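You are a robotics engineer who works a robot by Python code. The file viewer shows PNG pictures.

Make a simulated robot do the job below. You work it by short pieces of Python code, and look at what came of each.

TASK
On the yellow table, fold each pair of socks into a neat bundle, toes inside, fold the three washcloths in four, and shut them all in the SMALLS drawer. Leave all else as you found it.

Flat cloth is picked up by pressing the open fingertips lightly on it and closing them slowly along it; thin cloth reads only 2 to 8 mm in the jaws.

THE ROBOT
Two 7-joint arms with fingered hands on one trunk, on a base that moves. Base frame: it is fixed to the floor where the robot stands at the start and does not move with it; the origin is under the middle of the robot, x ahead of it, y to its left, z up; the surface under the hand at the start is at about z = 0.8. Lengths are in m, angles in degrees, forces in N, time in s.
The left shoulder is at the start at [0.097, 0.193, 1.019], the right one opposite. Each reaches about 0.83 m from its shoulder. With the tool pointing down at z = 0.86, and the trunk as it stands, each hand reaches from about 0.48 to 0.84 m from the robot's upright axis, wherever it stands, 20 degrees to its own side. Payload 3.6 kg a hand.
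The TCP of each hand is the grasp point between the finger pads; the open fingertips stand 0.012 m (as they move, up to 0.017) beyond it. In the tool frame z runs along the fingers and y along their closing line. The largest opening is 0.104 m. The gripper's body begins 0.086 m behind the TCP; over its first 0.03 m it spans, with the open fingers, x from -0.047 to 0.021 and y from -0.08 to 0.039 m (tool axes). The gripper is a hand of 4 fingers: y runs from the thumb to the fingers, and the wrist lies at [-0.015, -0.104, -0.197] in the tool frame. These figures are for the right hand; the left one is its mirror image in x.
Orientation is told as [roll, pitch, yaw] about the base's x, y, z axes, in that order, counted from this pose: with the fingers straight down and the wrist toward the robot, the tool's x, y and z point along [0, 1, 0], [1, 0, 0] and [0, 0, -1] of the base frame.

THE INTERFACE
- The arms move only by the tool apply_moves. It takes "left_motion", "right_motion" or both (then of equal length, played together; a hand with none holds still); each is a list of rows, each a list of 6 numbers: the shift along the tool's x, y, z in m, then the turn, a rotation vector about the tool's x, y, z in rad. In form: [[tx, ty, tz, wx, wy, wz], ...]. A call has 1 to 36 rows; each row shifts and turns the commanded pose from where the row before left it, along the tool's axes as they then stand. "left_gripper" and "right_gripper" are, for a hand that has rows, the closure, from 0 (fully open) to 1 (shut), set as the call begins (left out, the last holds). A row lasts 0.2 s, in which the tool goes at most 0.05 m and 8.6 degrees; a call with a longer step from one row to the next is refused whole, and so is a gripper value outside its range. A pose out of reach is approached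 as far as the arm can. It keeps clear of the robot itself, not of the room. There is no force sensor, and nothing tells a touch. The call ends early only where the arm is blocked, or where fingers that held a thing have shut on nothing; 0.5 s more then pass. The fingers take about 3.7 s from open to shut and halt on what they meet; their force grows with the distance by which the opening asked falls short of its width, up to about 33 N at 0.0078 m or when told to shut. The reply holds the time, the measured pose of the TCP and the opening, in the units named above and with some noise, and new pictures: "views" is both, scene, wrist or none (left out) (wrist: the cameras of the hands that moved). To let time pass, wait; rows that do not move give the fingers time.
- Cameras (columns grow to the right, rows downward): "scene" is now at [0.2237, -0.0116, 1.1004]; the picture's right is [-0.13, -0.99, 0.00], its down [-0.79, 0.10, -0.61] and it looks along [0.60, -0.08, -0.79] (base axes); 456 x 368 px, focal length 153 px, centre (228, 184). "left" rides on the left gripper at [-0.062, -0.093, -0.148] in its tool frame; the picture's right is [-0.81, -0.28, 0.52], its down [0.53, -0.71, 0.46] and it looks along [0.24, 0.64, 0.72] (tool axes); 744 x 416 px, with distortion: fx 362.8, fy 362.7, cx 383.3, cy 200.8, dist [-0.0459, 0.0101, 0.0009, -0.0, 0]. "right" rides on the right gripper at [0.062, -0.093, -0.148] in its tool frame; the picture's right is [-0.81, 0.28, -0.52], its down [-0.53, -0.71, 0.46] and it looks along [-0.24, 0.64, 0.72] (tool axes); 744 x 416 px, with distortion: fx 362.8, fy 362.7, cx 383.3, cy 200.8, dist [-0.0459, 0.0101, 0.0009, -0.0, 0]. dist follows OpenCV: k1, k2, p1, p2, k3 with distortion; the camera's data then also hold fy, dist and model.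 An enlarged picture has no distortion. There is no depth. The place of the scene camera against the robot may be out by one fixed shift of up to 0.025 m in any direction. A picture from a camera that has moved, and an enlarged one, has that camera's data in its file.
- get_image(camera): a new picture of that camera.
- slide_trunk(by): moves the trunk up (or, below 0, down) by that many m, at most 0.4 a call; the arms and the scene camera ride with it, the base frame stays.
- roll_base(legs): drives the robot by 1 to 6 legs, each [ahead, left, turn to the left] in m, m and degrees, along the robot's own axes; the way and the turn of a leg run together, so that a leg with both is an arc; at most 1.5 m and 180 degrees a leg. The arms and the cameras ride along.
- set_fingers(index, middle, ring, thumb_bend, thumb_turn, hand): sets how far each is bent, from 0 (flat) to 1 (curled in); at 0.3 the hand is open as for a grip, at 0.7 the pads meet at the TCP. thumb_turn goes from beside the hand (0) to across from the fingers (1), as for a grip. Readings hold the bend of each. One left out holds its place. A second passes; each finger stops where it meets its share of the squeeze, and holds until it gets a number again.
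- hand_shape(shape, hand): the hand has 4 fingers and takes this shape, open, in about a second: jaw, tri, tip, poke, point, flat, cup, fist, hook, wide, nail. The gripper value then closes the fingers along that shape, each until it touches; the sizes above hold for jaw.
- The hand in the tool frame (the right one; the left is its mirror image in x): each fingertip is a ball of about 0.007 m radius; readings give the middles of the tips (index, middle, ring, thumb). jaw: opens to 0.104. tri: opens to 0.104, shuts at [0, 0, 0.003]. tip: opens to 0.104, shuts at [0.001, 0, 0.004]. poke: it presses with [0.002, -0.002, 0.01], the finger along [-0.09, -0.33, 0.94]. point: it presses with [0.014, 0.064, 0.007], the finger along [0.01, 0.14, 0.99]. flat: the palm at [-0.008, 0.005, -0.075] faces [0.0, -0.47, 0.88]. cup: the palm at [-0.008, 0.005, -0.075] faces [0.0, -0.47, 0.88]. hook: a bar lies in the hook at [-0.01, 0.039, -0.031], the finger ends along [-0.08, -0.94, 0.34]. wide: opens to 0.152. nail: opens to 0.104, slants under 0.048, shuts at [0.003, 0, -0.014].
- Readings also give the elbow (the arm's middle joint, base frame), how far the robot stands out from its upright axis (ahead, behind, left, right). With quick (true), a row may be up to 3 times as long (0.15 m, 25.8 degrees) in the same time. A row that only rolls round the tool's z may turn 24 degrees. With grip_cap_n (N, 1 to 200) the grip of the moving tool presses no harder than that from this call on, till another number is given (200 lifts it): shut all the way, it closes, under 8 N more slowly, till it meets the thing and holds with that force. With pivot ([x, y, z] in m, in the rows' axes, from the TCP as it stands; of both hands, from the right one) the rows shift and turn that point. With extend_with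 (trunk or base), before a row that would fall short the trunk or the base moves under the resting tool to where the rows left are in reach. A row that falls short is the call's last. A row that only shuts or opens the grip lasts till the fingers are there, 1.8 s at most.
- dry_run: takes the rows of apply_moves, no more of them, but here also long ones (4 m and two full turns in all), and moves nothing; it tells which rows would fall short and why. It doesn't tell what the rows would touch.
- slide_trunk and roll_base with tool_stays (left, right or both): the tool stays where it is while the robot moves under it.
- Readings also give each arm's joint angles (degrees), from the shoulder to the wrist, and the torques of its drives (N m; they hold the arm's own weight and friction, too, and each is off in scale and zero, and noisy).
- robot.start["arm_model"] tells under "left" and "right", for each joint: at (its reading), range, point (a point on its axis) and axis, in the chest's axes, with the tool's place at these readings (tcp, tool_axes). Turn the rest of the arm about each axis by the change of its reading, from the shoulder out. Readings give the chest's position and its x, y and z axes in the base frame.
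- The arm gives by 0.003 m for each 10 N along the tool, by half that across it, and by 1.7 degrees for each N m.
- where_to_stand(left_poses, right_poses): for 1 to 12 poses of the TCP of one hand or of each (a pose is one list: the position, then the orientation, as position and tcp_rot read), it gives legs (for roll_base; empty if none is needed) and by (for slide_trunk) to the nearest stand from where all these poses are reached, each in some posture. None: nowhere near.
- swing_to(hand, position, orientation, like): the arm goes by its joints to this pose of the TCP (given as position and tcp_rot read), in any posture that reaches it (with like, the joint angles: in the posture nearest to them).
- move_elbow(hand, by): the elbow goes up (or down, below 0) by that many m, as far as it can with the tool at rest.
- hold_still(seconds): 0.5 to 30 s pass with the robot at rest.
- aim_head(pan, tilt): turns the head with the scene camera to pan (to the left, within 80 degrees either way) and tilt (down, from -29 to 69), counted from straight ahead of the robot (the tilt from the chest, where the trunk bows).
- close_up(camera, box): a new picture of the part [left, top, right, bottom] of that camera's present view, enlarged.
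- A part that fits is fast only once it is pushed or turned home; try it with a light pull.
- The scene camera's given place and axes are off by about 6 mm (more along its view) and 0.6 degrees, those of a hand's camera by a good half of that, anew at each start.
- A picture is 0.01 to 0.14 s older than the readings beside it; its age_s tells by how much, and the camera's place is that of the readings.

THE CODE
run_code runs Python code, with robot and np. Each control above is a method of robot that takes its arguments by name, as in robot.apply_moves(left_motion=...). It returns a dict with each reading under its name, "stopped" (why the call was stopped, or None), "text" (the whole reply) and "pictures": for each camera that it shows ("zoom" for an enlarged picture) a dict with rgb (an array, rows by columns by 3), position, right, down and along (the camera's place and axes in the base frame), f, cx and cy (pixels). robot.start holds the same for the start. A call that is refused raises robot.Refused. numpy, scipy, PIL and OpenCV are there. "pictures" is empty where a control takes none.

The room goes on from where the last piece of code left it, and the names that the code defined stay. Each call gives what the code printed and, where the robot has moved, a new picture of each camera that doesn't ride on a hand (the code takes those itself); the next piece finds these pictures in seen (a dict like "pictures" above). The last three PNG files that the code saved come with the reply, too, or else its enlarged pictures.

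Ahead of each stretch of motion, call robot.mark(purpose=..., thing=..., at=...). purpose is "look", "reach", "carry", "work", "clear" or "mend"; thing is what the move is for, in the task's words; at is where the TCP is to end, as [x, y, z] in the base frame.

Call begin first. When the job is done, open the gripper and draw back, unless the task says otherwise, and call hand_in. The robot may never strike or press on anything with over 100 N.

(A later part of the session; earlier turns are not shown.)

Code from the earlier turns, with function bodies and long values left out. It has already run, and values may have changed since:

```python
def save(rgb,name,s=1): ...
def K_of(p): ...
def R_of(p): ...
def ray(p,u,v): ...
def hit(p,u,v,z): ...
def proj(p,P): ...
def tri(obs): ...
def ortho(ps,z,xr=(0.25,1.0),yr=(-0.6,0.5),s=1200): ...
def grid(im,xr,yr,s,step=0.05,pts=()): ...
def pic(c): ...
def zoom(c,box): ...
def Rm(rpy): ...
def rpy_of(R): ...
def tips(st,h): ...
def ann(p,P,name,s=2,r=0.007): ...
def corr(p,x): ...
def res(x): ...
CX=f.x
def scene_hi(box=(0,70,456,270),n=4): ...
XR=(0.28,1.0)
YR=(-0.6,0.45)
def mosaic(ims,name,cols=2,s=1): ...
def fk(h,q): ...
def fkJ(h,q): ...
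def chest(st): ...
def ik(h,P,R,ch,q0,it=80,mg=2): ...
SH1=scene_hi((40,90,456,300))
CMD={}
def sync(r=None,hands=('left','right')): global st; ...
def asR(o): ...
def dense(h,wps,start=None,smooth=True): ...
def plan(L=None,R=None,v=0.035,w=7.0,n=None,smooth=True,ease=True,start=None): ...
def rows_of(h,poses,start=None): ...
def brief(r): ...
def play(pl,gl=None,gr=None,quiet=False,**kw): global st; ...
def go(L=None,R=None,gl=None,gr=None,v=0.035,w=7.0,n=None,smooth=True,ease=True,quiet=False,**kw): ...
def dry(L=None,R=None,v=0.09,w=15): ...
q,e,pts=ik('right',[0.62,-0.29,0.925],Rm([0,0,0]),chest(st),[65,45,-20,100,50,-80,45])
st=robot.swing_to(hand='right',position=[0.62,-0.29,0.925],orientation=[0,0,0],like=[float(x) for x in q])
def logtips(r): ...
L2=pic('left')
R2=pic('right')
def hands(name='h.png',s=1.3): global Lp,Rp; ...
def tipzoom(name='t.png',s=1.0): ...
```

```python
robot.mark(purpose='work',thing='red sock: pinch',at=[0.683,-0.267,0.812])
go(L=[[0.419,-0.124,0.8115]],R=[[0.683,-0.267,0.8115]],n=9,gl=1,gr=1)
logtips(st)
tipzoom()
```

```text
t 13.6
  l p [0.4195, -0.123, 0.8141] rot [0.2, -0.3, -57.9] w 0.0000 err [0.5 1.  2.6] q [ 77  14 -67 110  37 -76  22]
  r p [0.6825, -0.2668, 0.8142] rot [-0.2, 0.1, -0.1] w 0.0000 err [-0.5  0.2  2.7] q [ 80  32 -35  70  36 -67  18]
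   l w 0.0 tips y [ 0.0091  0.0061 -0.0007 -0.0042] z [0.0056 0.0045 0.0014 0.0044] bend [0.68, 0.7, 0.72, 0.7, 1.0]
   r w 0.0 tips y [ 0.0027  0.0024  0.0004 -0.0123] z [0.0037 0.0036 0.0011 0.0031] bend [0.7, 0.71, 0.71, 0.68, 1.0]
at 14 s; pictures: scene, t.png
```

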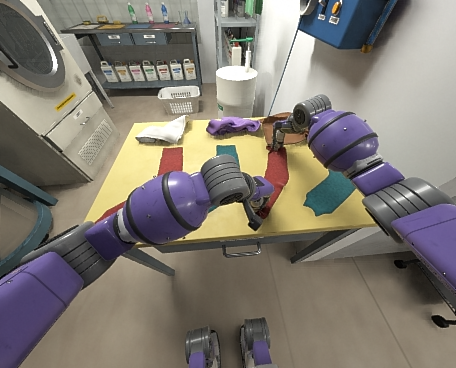

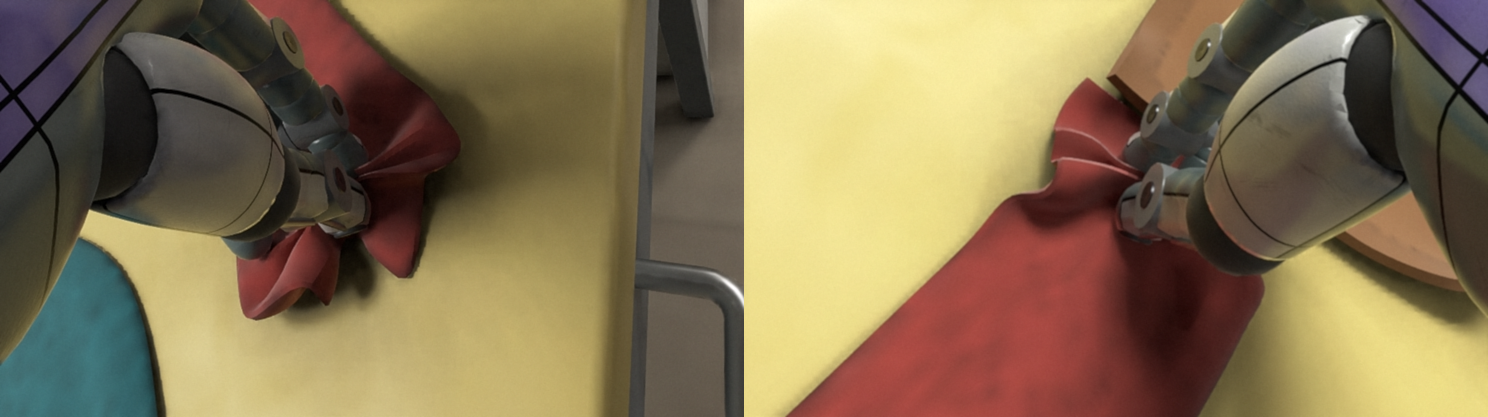

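```python
robot.mark(purpose='carry',thing='red sock onto its mate',at=[0.68,-0.22,0.97])
go(L=[[0.419,-0.124,0.85],[0.419,-0.08,0.97]],R=[[0.68,-0.267,0.85],[0.68,-0.222,0.97]],v=0.025)
logtips(st)
hands()
def sc(name='s.png',box=None,s=2.5):
    global Sp
    Sp=corr(pic('scene') if box is None else zoom('scene',box),CX); save(Sp['rgb'],name,s)
sc(box=[130,70,370,264])
```

```text
t 15.5
  l p [0.4191, -0.0792, 0.9696] rot [0.1, 0.0, -57.9] w 0.0000 err [ 0.1  0.8 -0.4] q [ 91  15 -52 120  56 -96  26]
  r p [0.6797, -0.2212, 0.9703] rot [-0.3, 0.2, -0.1] w 0.0000 err [-0.3  0.8  0.3] q [ 95  30 -35  78  38 -88  23]
   l w 0.0 tips y [ 0.0091  0.0061 -0.0007 -0.0042] z [0.0056 0.0045 0.0014 0.0044] bend [0.68, 0.7, 0.72, 0.7, 1.0]
   r w 0.0 tips y [ 0.0027  0.0024  0.0004 -0.0123] z [0.0037 0.0036 0.0011 0.0031] bend [0.7, 0.71, 0.71, 0.68, 1.0]
at 16 s; pictures: scene, h.png, s.png
```

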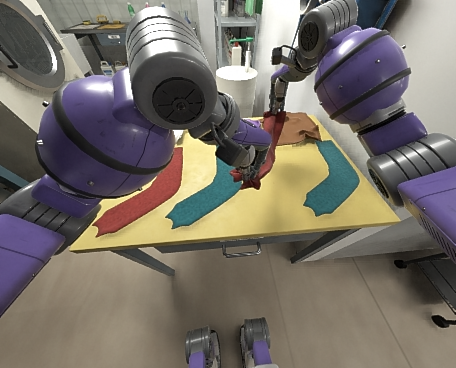

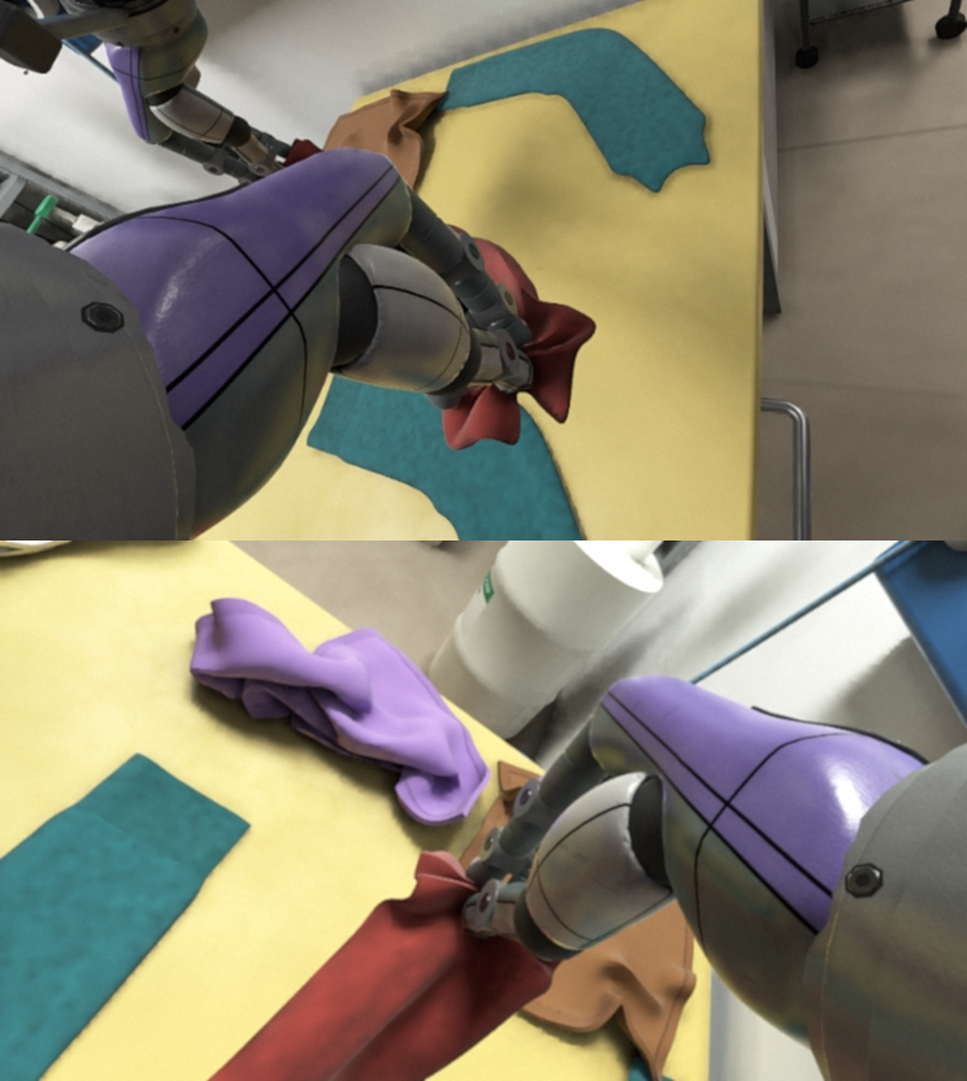

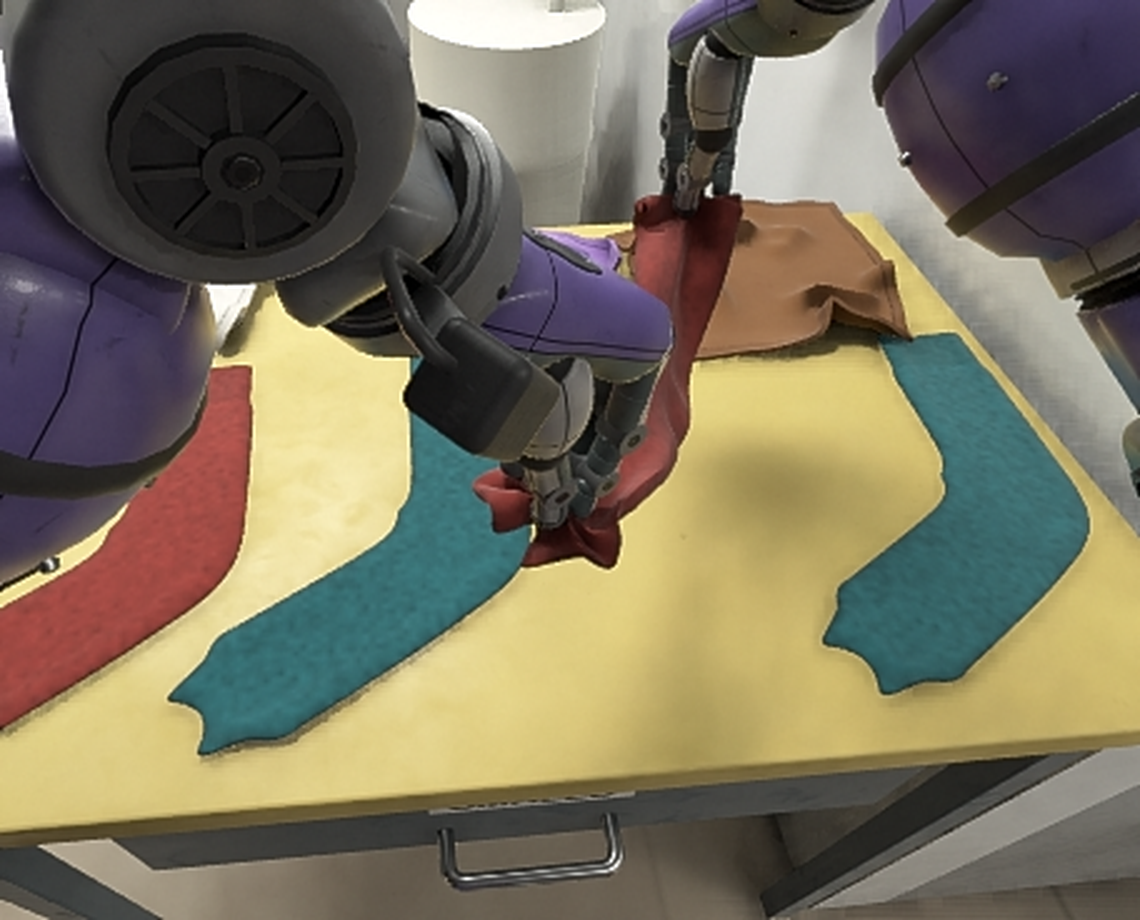

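```python
robot.mark(purpose='carry',thing='red sock onto its mate',at=[0.702,0.157,0.818])
st=robot.roll_base(legs=[[0.0,0.25,0]]); sync(st); brief(st); print(st['robot x, y, heading'],st['chest position'])
TL=np.array([0.434,0.299,0.8]); TR=np.array([0.702,0.157,0.8]); nn=np.array([-0.468,-0.884,0])
off=nn*0.11+[0,0,0.135]
go(L=[(TL+off,[0,0,-58])],R=[(TR+off,[0,0,0])],v=0.025)
hands(); sc(box=[110,70,350,264])
```

```text
t 19.4
  l p [0.419, 0.1678, 0.9692] rot [0.1, 0.0, -57.8] w 0.0000 err [0. 0. 0.] q [ 91  14 -52 120  56 -96  26]
  r p [0.6798, 0.0263, 0.97] rot [-0.2, 0.2, 0.0] w 0.0000 err [0. 0. 0.] q [ 95  30 -35  78  38 -88  23]
[-0.0026, 0.2478, -0.1] [0.0593, 0.2469, 1.1426]
t 20.7
  l p [0.3827, 0.2017, 0.935] rot [0.1, 0.0, -57.8] w 0.0000 err [ 0.2 -0.1  0. ] q [ 84  22 -53 132  54 -95  28]
  r p [0.6502, 0.0594, 0.9345] rot [-0.2, 0.1, 0.0] w 0.0000 err [-0.3 -0.4 -0.5] q [ 88  30 -36  89  35 -89  30]
at 21 s; pictures: scene, h.png, s.png
```

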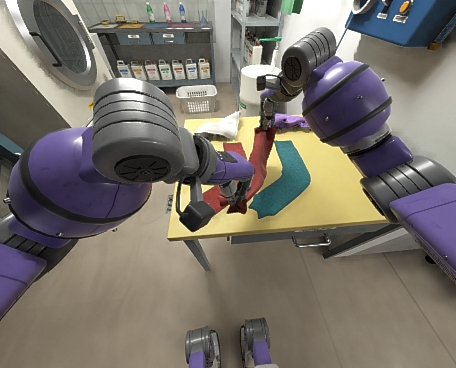

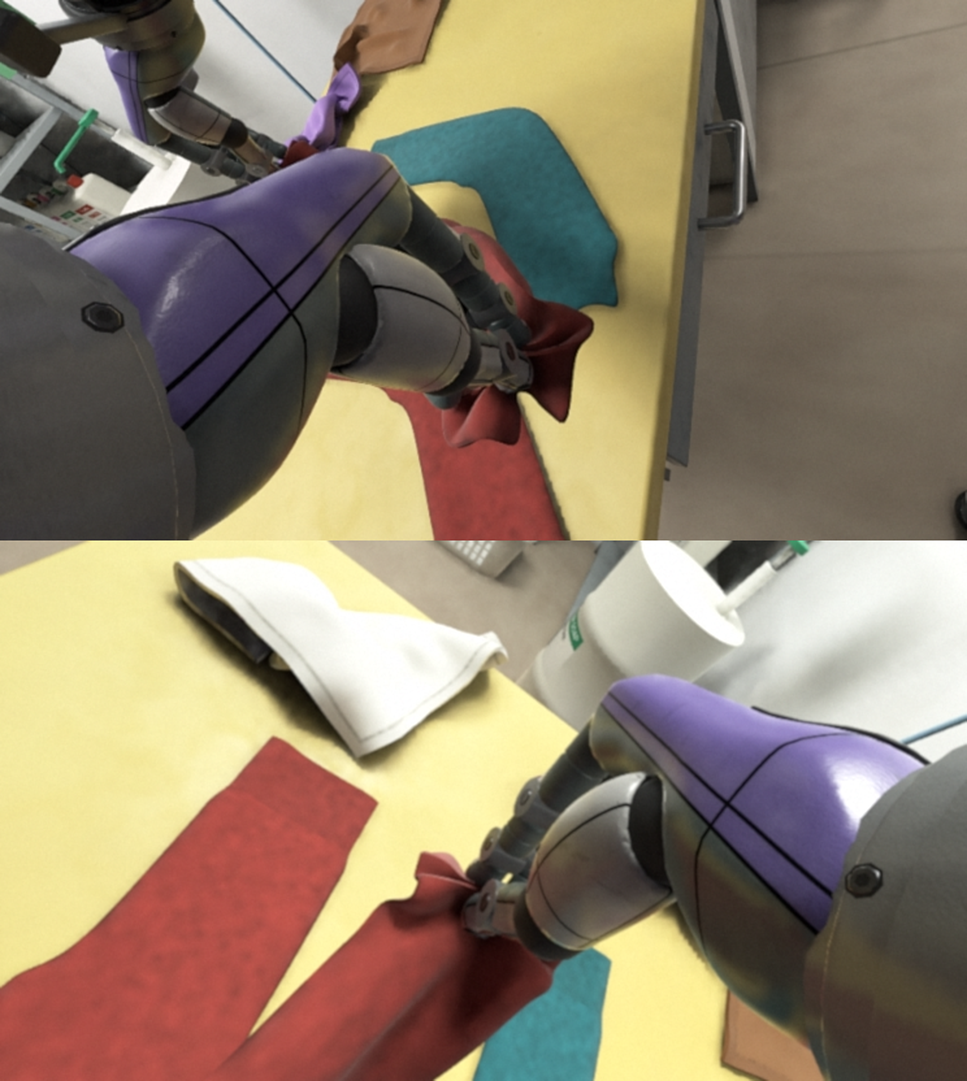

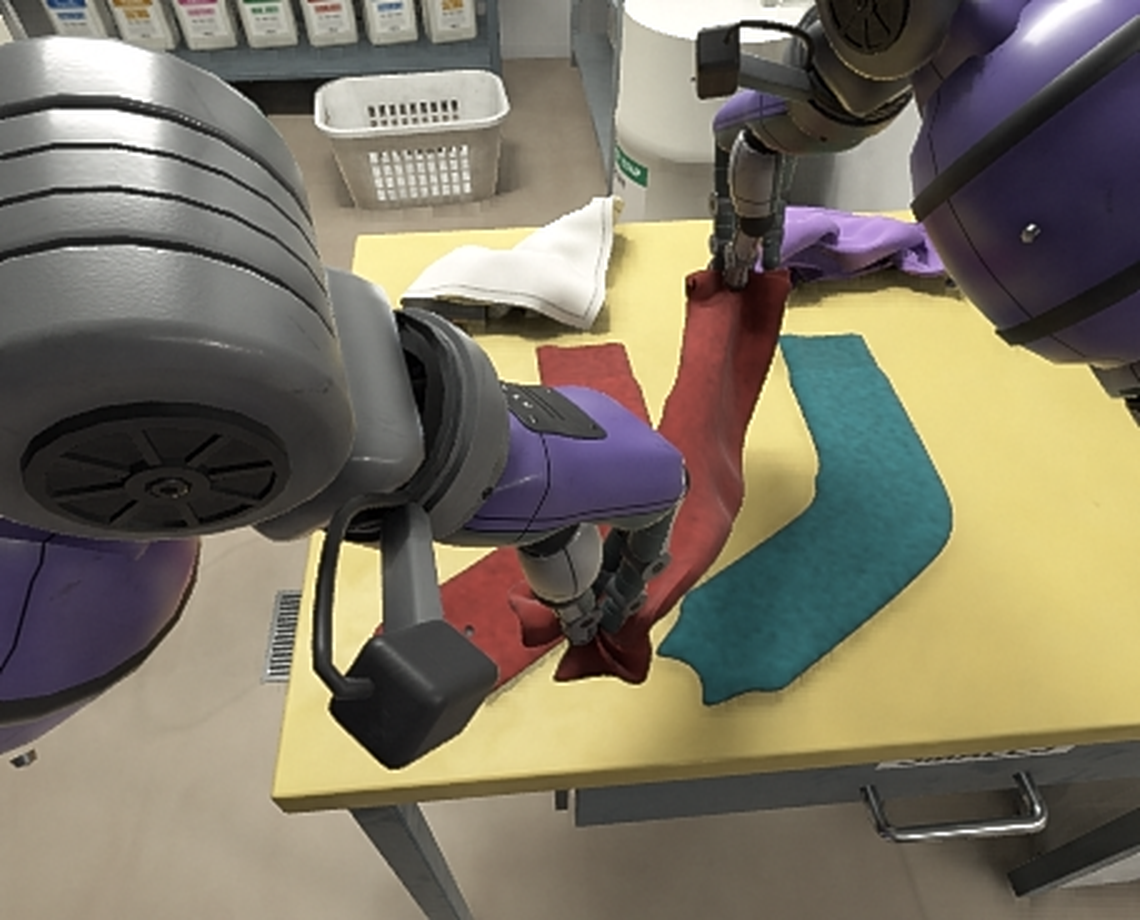

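```python
u_=np.array([0.884,-0.468,0]); A=CMD['left'][0]
for uv in [(742,500),(715,565),(745,440)]:
    r=ray(Sp,uv[0]/2.5,uv[1]/2.5); o=Sp['position']
    for al in (0.11,0.144,0.18):
        t=(al-(o-A)@u_)/(r@u_); X=o+t*r; print(uv,al,X.round(3),'perp',((X-A)@nn).round(3),'drop',(A[2]-X[2]).round(3))
for uv in [(452,224),(490,240),(528,285)]:
    r=ray(Lp,uv[0]/1.3,uv[1]/1.3); o=Lp['position']
    for al in (0.08,0.11,0.144,0.18):
        t=(al-(o-A)@u_)/(r@u_); X=o+t*r; print('L',uv,al,X.round(3),'perp',((X-A)@nn).round(3),'drop',(A[2]-X[2]).round(3))
```

```text
(742, 500) 0.11 [0.455 0.103 0.916] perp 0.053 drop 0.019
(742, 500) 0.144 [0.485 0.087 0.878] perp 0.053 drop 0.057
(742, 500) 0.18 [0.516 0.07  0.838] perp 0.054 drop 0.097
(715, 565) 0.11 [0.457 0.107 0.851] perp 0.049 drop 0.084
(715, 565) 0.144 [0.487 0.091 0.805] perp 0.049 drop 0.13
(715, 565) 0.18 [0.519 0.074 0.756] perp 0.049 drop 0.179
(745, 440) 0.11 [0.458 0.11  0.96 ] perp 0.046 drop -0.025
(745, 440) 0.144 [0.489 0.095 0.927] perp 0.045 drop 0.008
(745, 440) 0.18 [0.521 0.078 0.893] perp 0.044 drop 0.042
L (452, 224) 0.08 [0.436 0.132 0.925] perp 0.036 drop 0.01
L (452, 224) 0.11 [0.461 0.114 0.9  ] perp 0.041 drop 0.035
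L (452, 224) 0.144 [0.488 0.094 0.872] perp 0.046 drop 0.063
L (452, 224) 0.18 [0.518 0.072 0.842] perp 0.051 drop 0.093
L (490, 240) 0.08 [0.433 0.126 0.895] perp 0.043 drop 0.04
L (490, 240) 0.11 [0.457 0.107 0.866] perp 0.049 drop 0.069
L (490, 240) 0.144 [0.484 0.085 0.832] perp 0.056 drop 0.103
L (490, 240) 0.18 [0.512 0.062 0.797] perp 0.062 drop 0.138
L (528, 285) 0.08 [0.435 0.13  0.844] perp 0.038 drop 0.091
L (528, 285) 0.11 [0.459 0.112 0.806] perp 0.043 drop 0.129
L (528, 285) 0.144 [0.487 0.091 0.763] perp 0.049 drop 0.172
L (528, 285) 0.18 [0.516 0.069 0.718] perp 0.055 drop 0.217
at 21 s; pictures: none, as the robot has not moved
```

```python
fd=np.array([0.53,-0.848,0])
go(L=[TL+nn*0.06+[0,0,0.085]+fd*0.005,TL+nn*0.025+[0,0,0.05]+fd*0.015,TL+[0,0,0.019]+fd*0.02],
   R=[TR+nn*0.06+[-0.005,0,0.085],TR+nn*0.025+[-0.015,0,0.05],TR+[-0.02,0,0.019]],v=0.018)
hands(); sc(box=[130,100,310,245])
```

```text
t 23.4
  l p [0.4442, 0.2821, 0.8195] rot [0.1, 0.0, -57.9] w 0.0000 err [-0.4  0.1  0.5] q [ 69  38 -51 120  53 -72   5]
  r p [0.6823, 0.1572, 0.8192] rot [0.1, -0.2, 0.0] w 0.0000 err [0.3 0.2 0.2] q [ 83  15 -44  72  22 -74  36]
at 24 s; pictures: scene, h.png, s.png
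```

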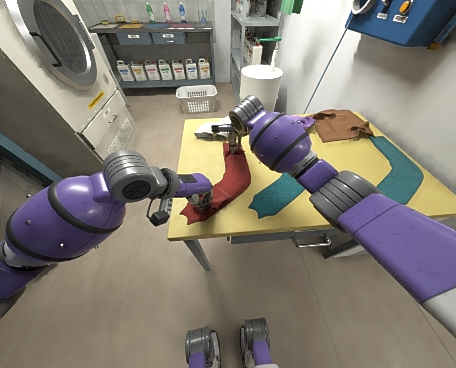

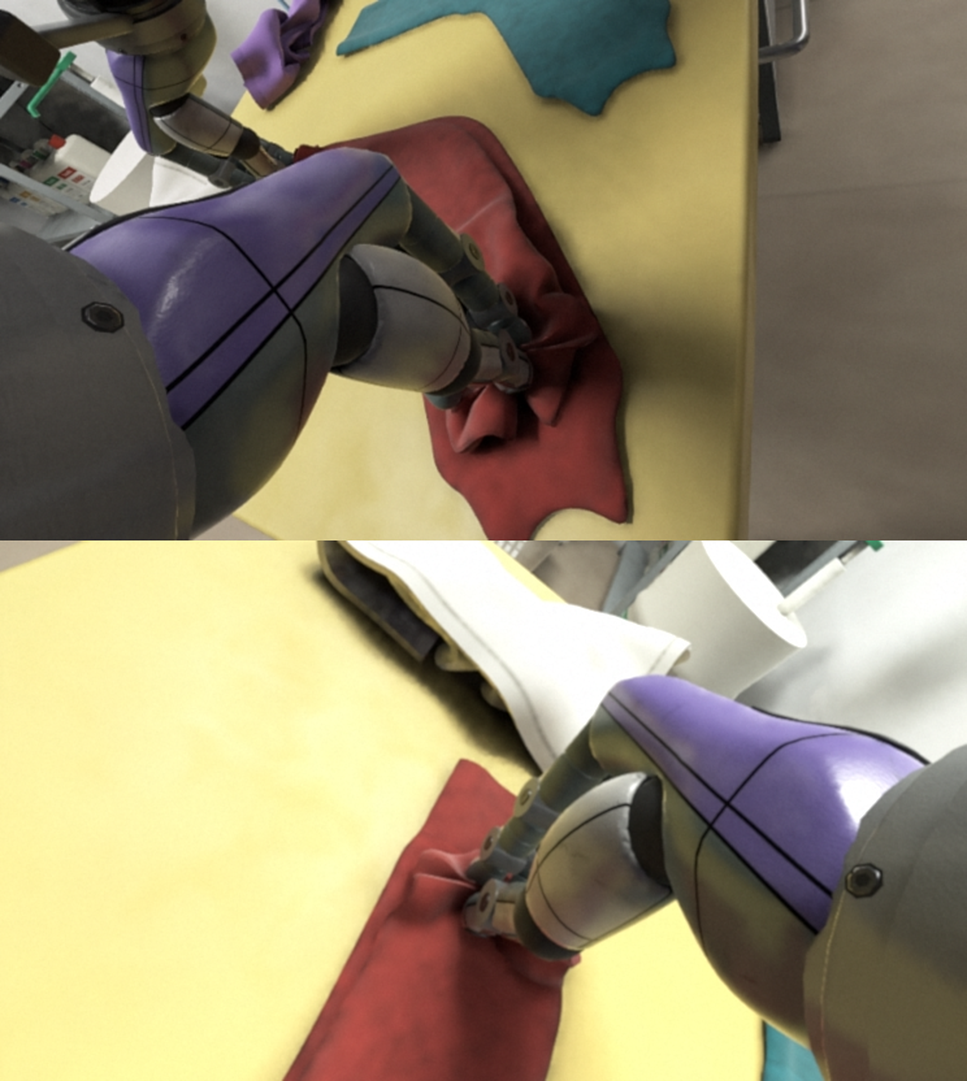

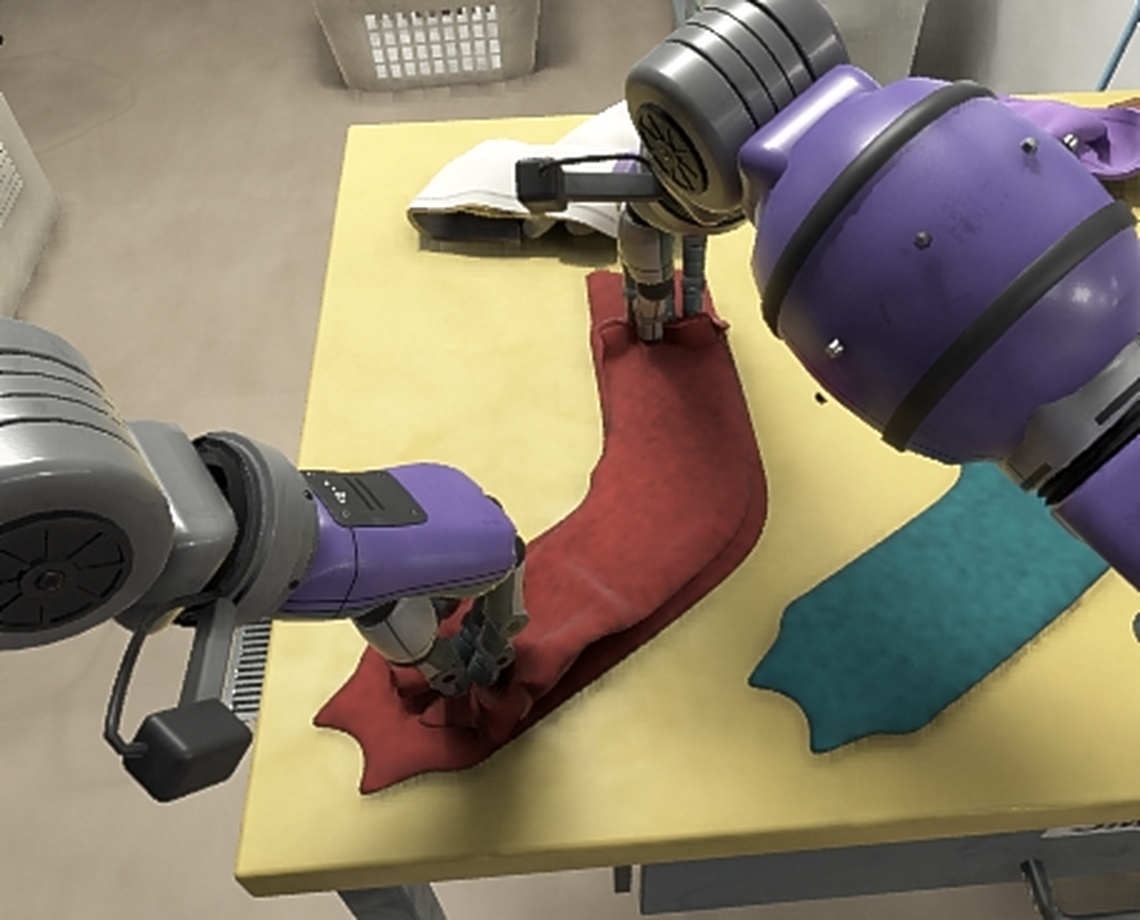

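```python
robot.mark(purpose='work',thing='red sock: spread the ends on the mate',at=[0.704,0.158,0.816])
pl=plan(L=[TL+[0,0,0.015]+fd*0.017,TL+[-0.002,0,0.015]-fd*0.004],R=[TR+[-0.018,0.001,0.015],TR+[0.002,0.002,0.015]],n=9,ease=False)
play(pl,gl=0.55,gr=0.55); logtips(st)
tipzoom(); sc(box=[130,100,310,245])
```

```text
t 26.6
  l p [0.4297, 0.3021, 0.8161] rot [0.1, -0.2, -57.8] w 0.0450 err [-0.2 -0.3  1.1] q [ 66  43 -50 124  54 -70   4]
  r p [0.7038, 0.1583, 0.8155] rot [0.2, -0.3, 0.0] w 0.0174 err [-0.2 -0.7  0.5] q [ 86  12 -44  63  23 -70  33]
   l w 0.045 tips y [ 0.0293  0.0303  0.0314 -0.0307] z [0.005  0.0035 0.0002 0.0026] bend [0.52, 0.53, 0.52, 0.52, 1.0]
   r w 0.0174 tips y [ 0.0169  0.0163  0.0122 -0.0137] z [0.0042 0.0039 0.0005 0.0025] bend [0.62, 0.63, 0.67, 0.64, 1.0]
at 27 s; pictures: scene, t.png, s.png
```

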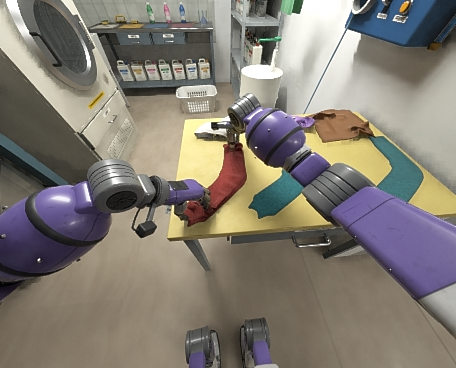

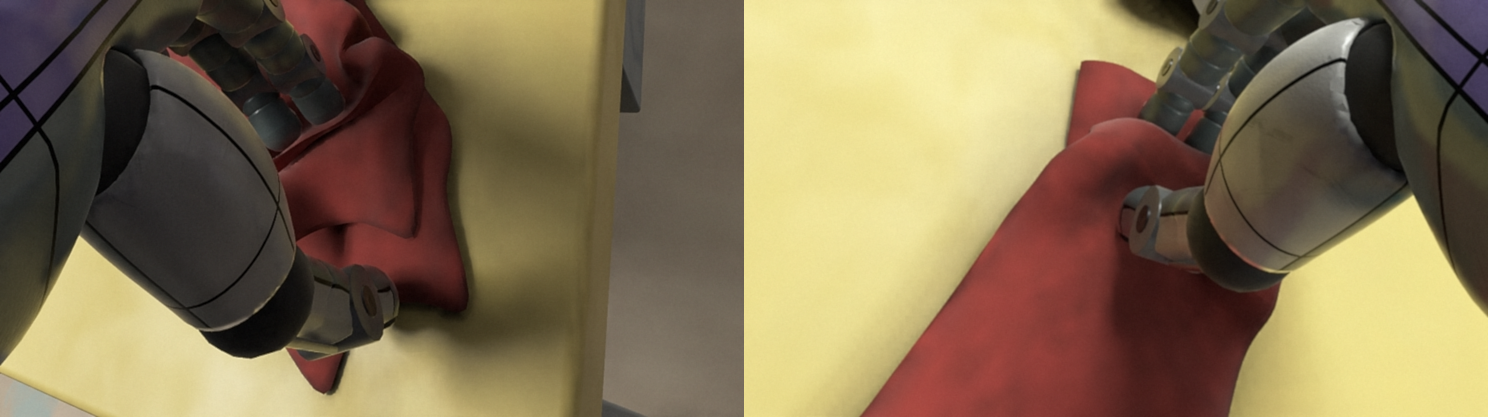

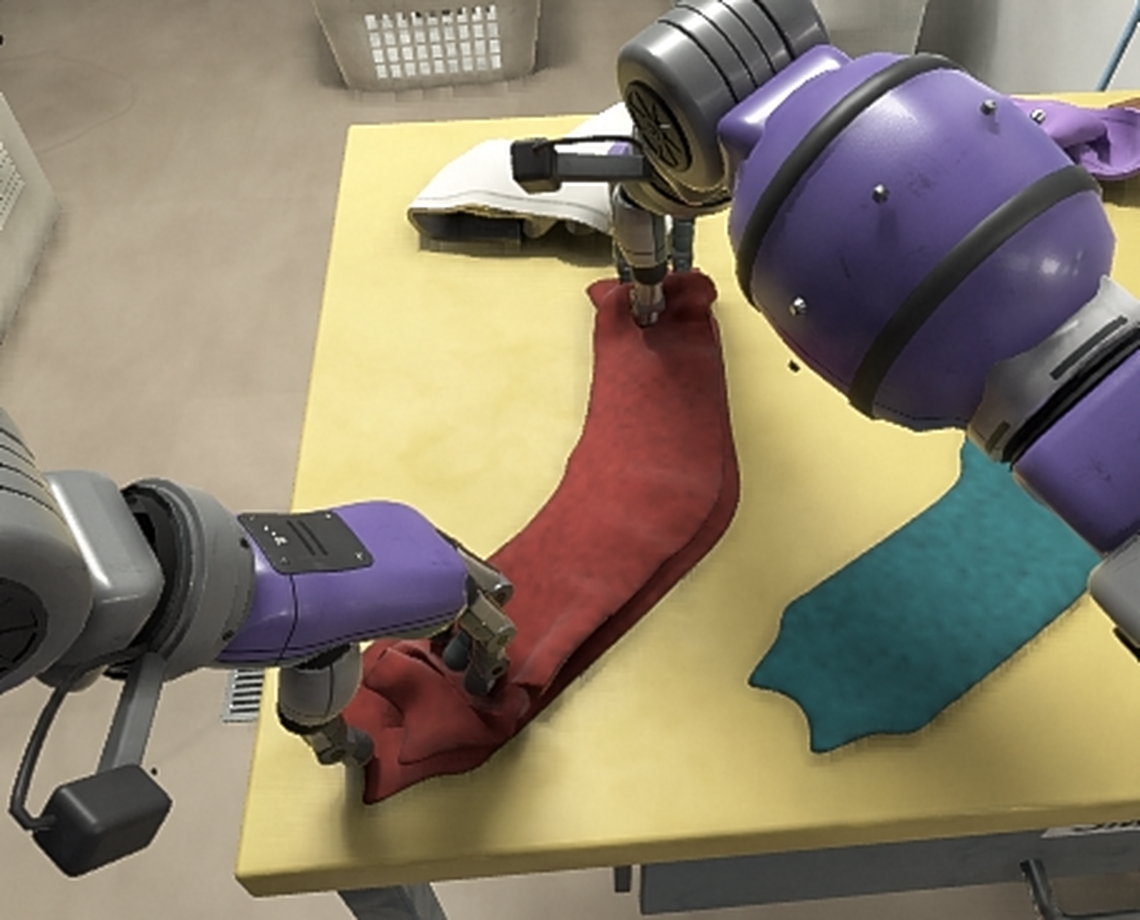

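```python
r=robot.get_image(camera='right'); print(r['text'])
tipzoom()
```

```text
taken
at 27 s; pictures: t.png
```

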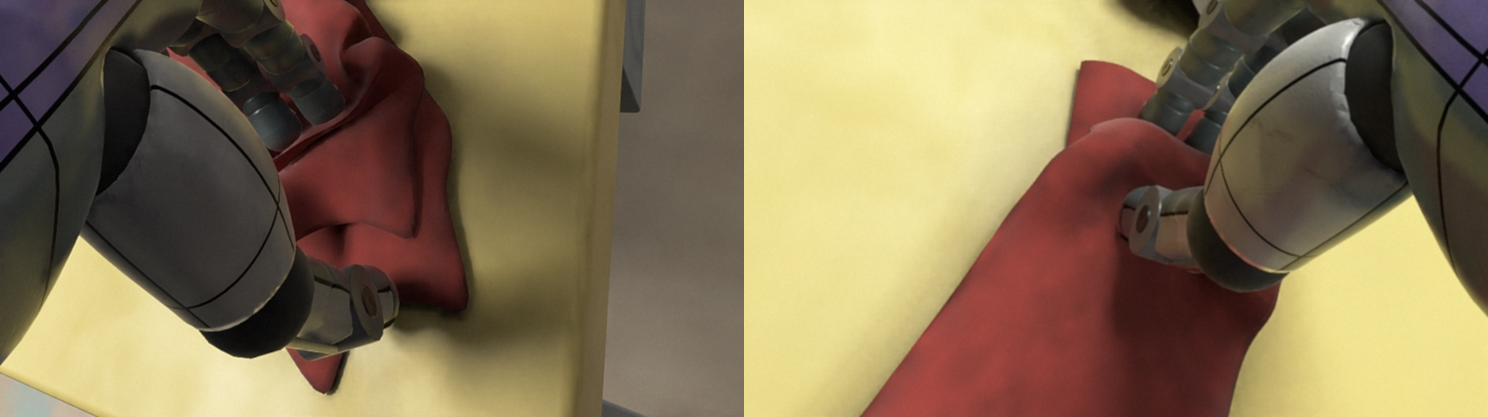

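```python
robot.mark(purpose='clear',thing='red sock',at=[0.70,0.15,0.88])
go(L=[CMD['left'][0]+[0,0,0.012],[0.425,0.31,0.865]],R=[CMD['right'][0]+[0,0,0.012],[0.70,0.15,0.88]],gl=0.3,gr=0.3,n=7)
logtips(st)
hands(); sc(box=[130,100,310,245])
def top(name,xr,yr,z=0.803,s=2200,n=4,pts=(),cams=None):
    global SHc
    p=corr(pic('scene'),CX)
    if cams is None:
        c=np.array([[x,y,z] for x in xr for y in yr]); uv=proj(p,c)
        b=[max(0,uv[:,0].min()-3),max(0,uv[:,1].min()-3),min(456,uv[:,0].max()+3),min(368,uv[:,1].max()+3)]
        SHc=scene_hi(b,n); cams=SHc
    save(grid(ortho(cams,z,xr,yr,s),xr,yr,s,pts=pts),name)
top('o.png',(0.35,0.8),(0.0,0.42))
```

```text
t 28.6
  l p [0.425, 0.31, 0.8652] rot [0.1, 0.0, -57.8] w 0.0733 err [0.  0.  0.2] q [ 71  44 -47 128  60 -76   7]
  r p [0.7003, 0.1495, 0.8792] rot [0.2, -0.3, 0.0] w 0.0732 err [ 0.3 -0.5 -0.8] q [ 90  15 -43  69  26 -78  33]
   l w 0.0733 tips y [ 0.043   0.0446  0.0438 -0.0443] z [0.004  0.0037 0.     0.0033] bend [0.42, 0.42, 0.42, 0.42, 0.99]
   r w 0.0732 tips y [ 0.0432  0.0432  0.0439 -0.045 ] z [0.0043 0.0039 0.001  0.0031] bend [0.42, 0.42, 0.42, 0.42, 0.99]
at 29 s; pictures: scene, h.png, s.png, o.png
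```

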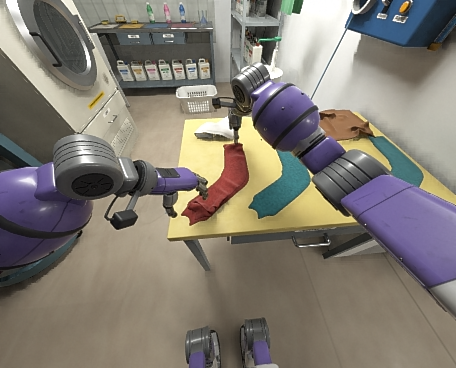

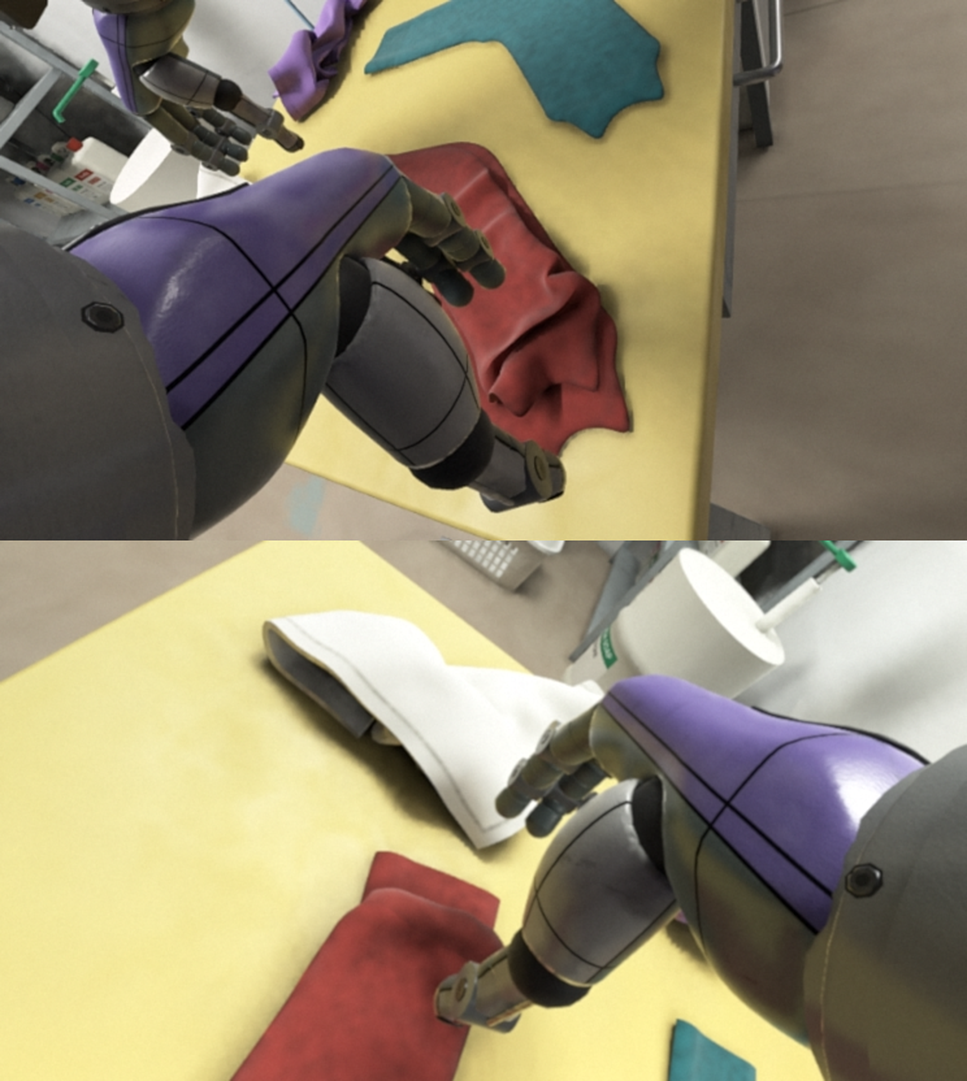

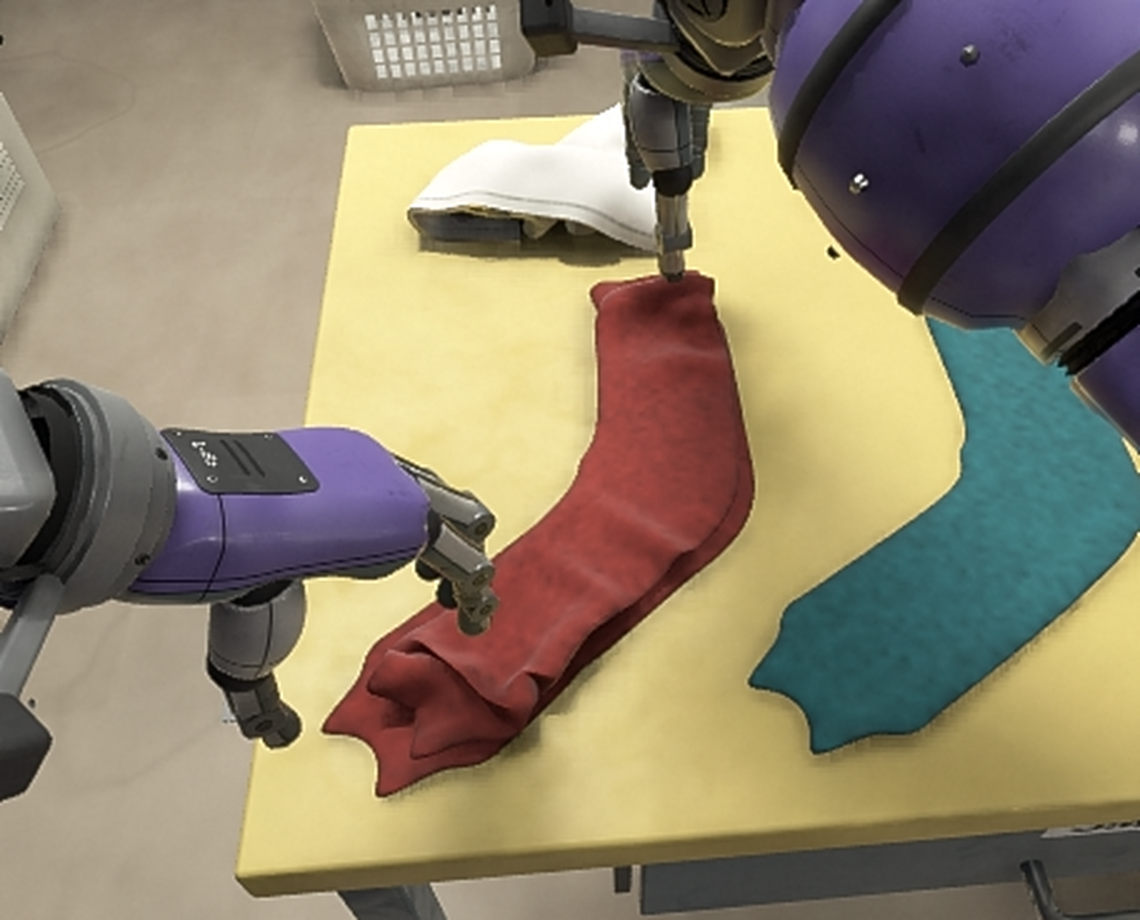

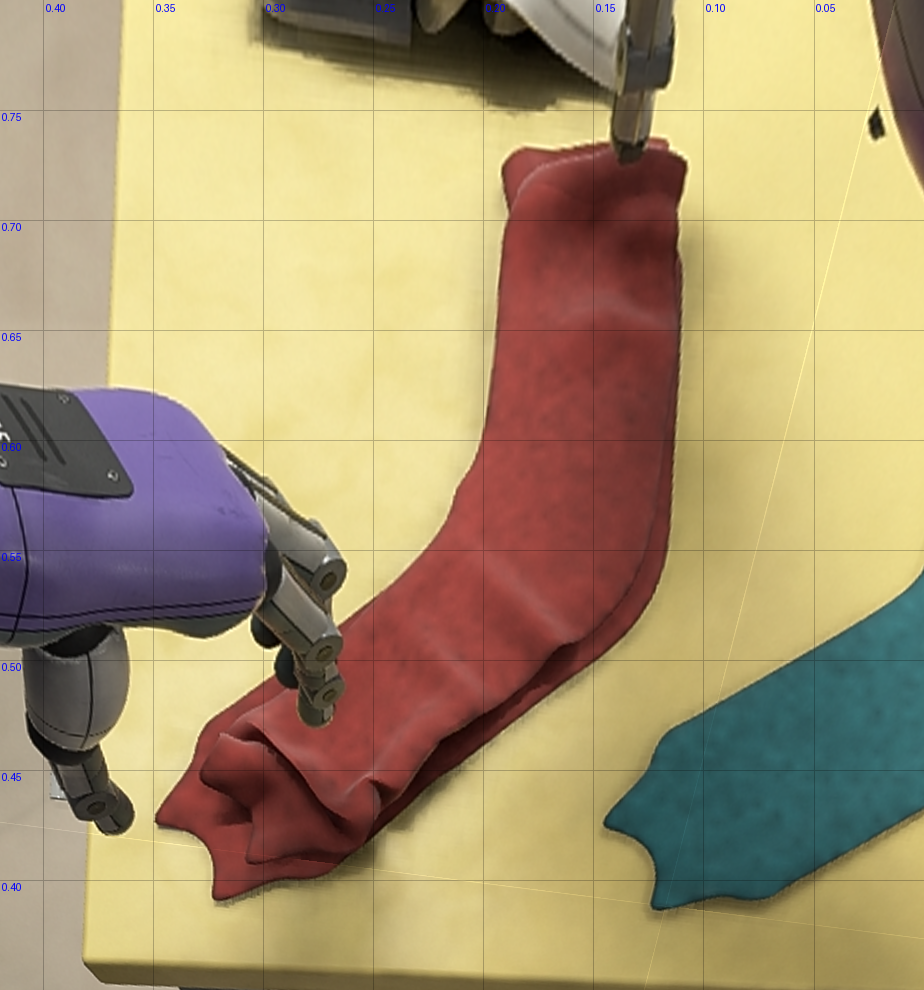

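```python
H=np.array([0.551,0.153,0.8]); fd=np.array([0.62,-0.785,0])
G=H-fd*0.182+[-0.003,-0.002,0]
robot.mark(purpose='reach',thing='red socks: toes',at=[float(G[0]),float(G[1]),0.812])
go(L=[(G+[0,0,0.04],[0,-2.5,-52])],R=[([0.68,0.07,0.895],[0,0,0])],gl=0.53,gr=0.55,n=4,quiet=True)
go(L=[G+[0,0,0.0115]],R=[[0.66,0.0,0.90]],n=4); logtips(st)
tipzoom('a.png')
def pinch(hs='l',n=1,**kw):
    a={}
    for h in ('left','right'):
        if h[0] in hs: a[h]=[CMD[h]]*n
    play(a,gl=1 if 'l' in hs else None,gr=1 if 'r' in hs else None,**kw); logtips(st)
robot.mark(purpose='work',thing='red socks: fold the toes in',at=[0.52,0.19,0.825])
pinch('l',1)
tipzoom('b.png')
```

```text
t 31.2
  l p [0.4353, 0.2934, 0.8138] rot [0.2, -2.5, -51.9] w 0.0487 err [ 0.1 -0.5  2.3] q [ 64  41 -50 125  47 -69  11]
  r p [0.6597, -0.0009, 0.8999] rot [0.2, -0.4, 0.0] w 0.0469 err [-0.3 -0.9 -0.1] q [ 84  36 -34  84  39 -80  24]
   l w 0.0487 tips y [ 0.0303  0.0318  0.0318 -0.0317] z [0.0038 0.0045 0.0004 0.0041] bend [0.51, 0.51, 0.51, 0.51, 1.0]
   r w 0.0469 tips y [ 0.0301  0.0302  0.0313 -0.0307] z [0.0034 0.0034 0.0007 0.0026] bend [0.52, 0.52, 0.52, 0.52, 1.0]
t 34.3
  l p [0.4358, 0.2931, 0.8147] rot [0.2, -2.7, -51.9] w 0.0000 err [ 0.6 -0.8  3.2] q [ 64  41 -50 125  47 -69  11]
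  r p [0.6598, -0.0007, 0.8999] rot [0.2, -0.3, 0.0] w 0.0469 err [-0.2 -0.7 -0.1] q [ 84  35 -34  84  38 -80  24]
   l w 0.0 tips y [ 0.0055  0.0037  0.0005 -0.0101] z [0.0034 0.0042 0.0008 0.0031] bend [0.7, 0.71, 0.72, 0.69, 1.0]
   r w 0.0469 tips y [ 0.0301  0.0302  0.0313 -0.0307] z [0.0034 0.0034 0.0007 0.0026] bend [0.52, 0.52, 0.52, 0.52, 1.0]
at 35 s; pictures: scene, a.png, b.png
```

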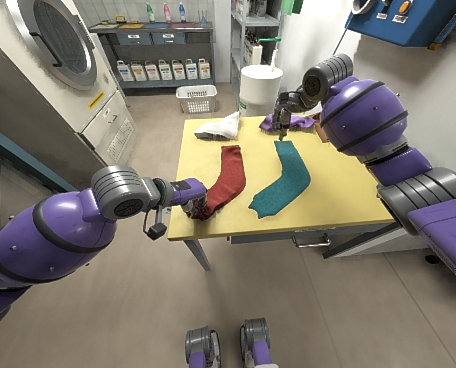

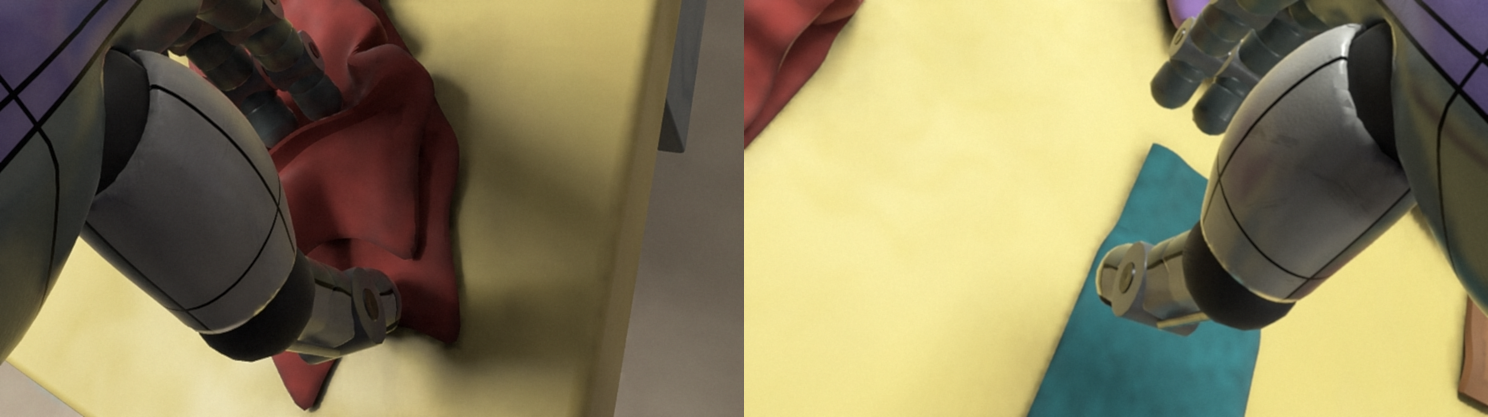

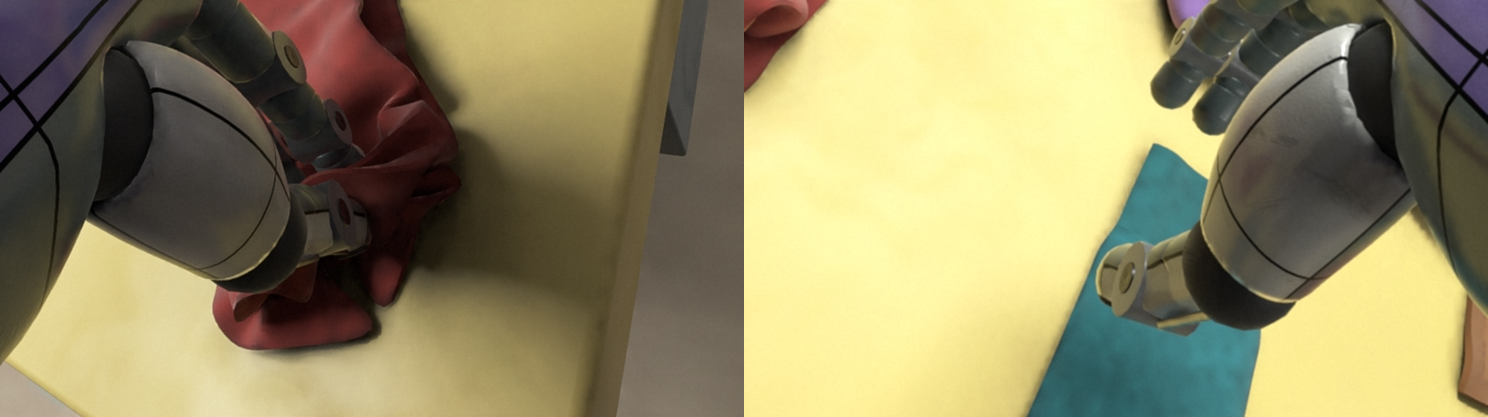

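```python
go(L=[H-fd*0.165+[0,0,0.05],(H-fd*0.115+[0,0,0.085],[0,0,-52])],v=0.02)
logtips(st)
sc(box=[150,130,270,227],s=2); hands()
```

```text
t 36.9
  l p [0.4795, 0.2427, 0.8852] rot [0.0, 0.2, -51.9] w 0.0000 err [-0.2 -0.6  0.2] q [ 80  28 -50 116  52 -83  14]
  r p [0.6601, -0.0006, 0.8998] rot [0.1, -0.3, 0.0] w 0.0469 err [ 0.1 -0.6 -0.2] q [ 84  35 -34  84  38 -80  24]
   l w 0.0 tips y [ 0.0049  0.0043  0.0005 -0.0101] z [0.0037 0.0035 0.0008 0.0031] bend [0.7, 0.71, 0.72, 0.69, 1.0]
   r w 0.0469 tips y [ 0.0301  0.0302  0.0313 -0.0307] z [0.0034 0.0034 0.0007 0.0026] bend [0.52, 0.52, 0.52, 0.52, 1.0]
at 37 s; pictures: scene, s.png, h.png
```

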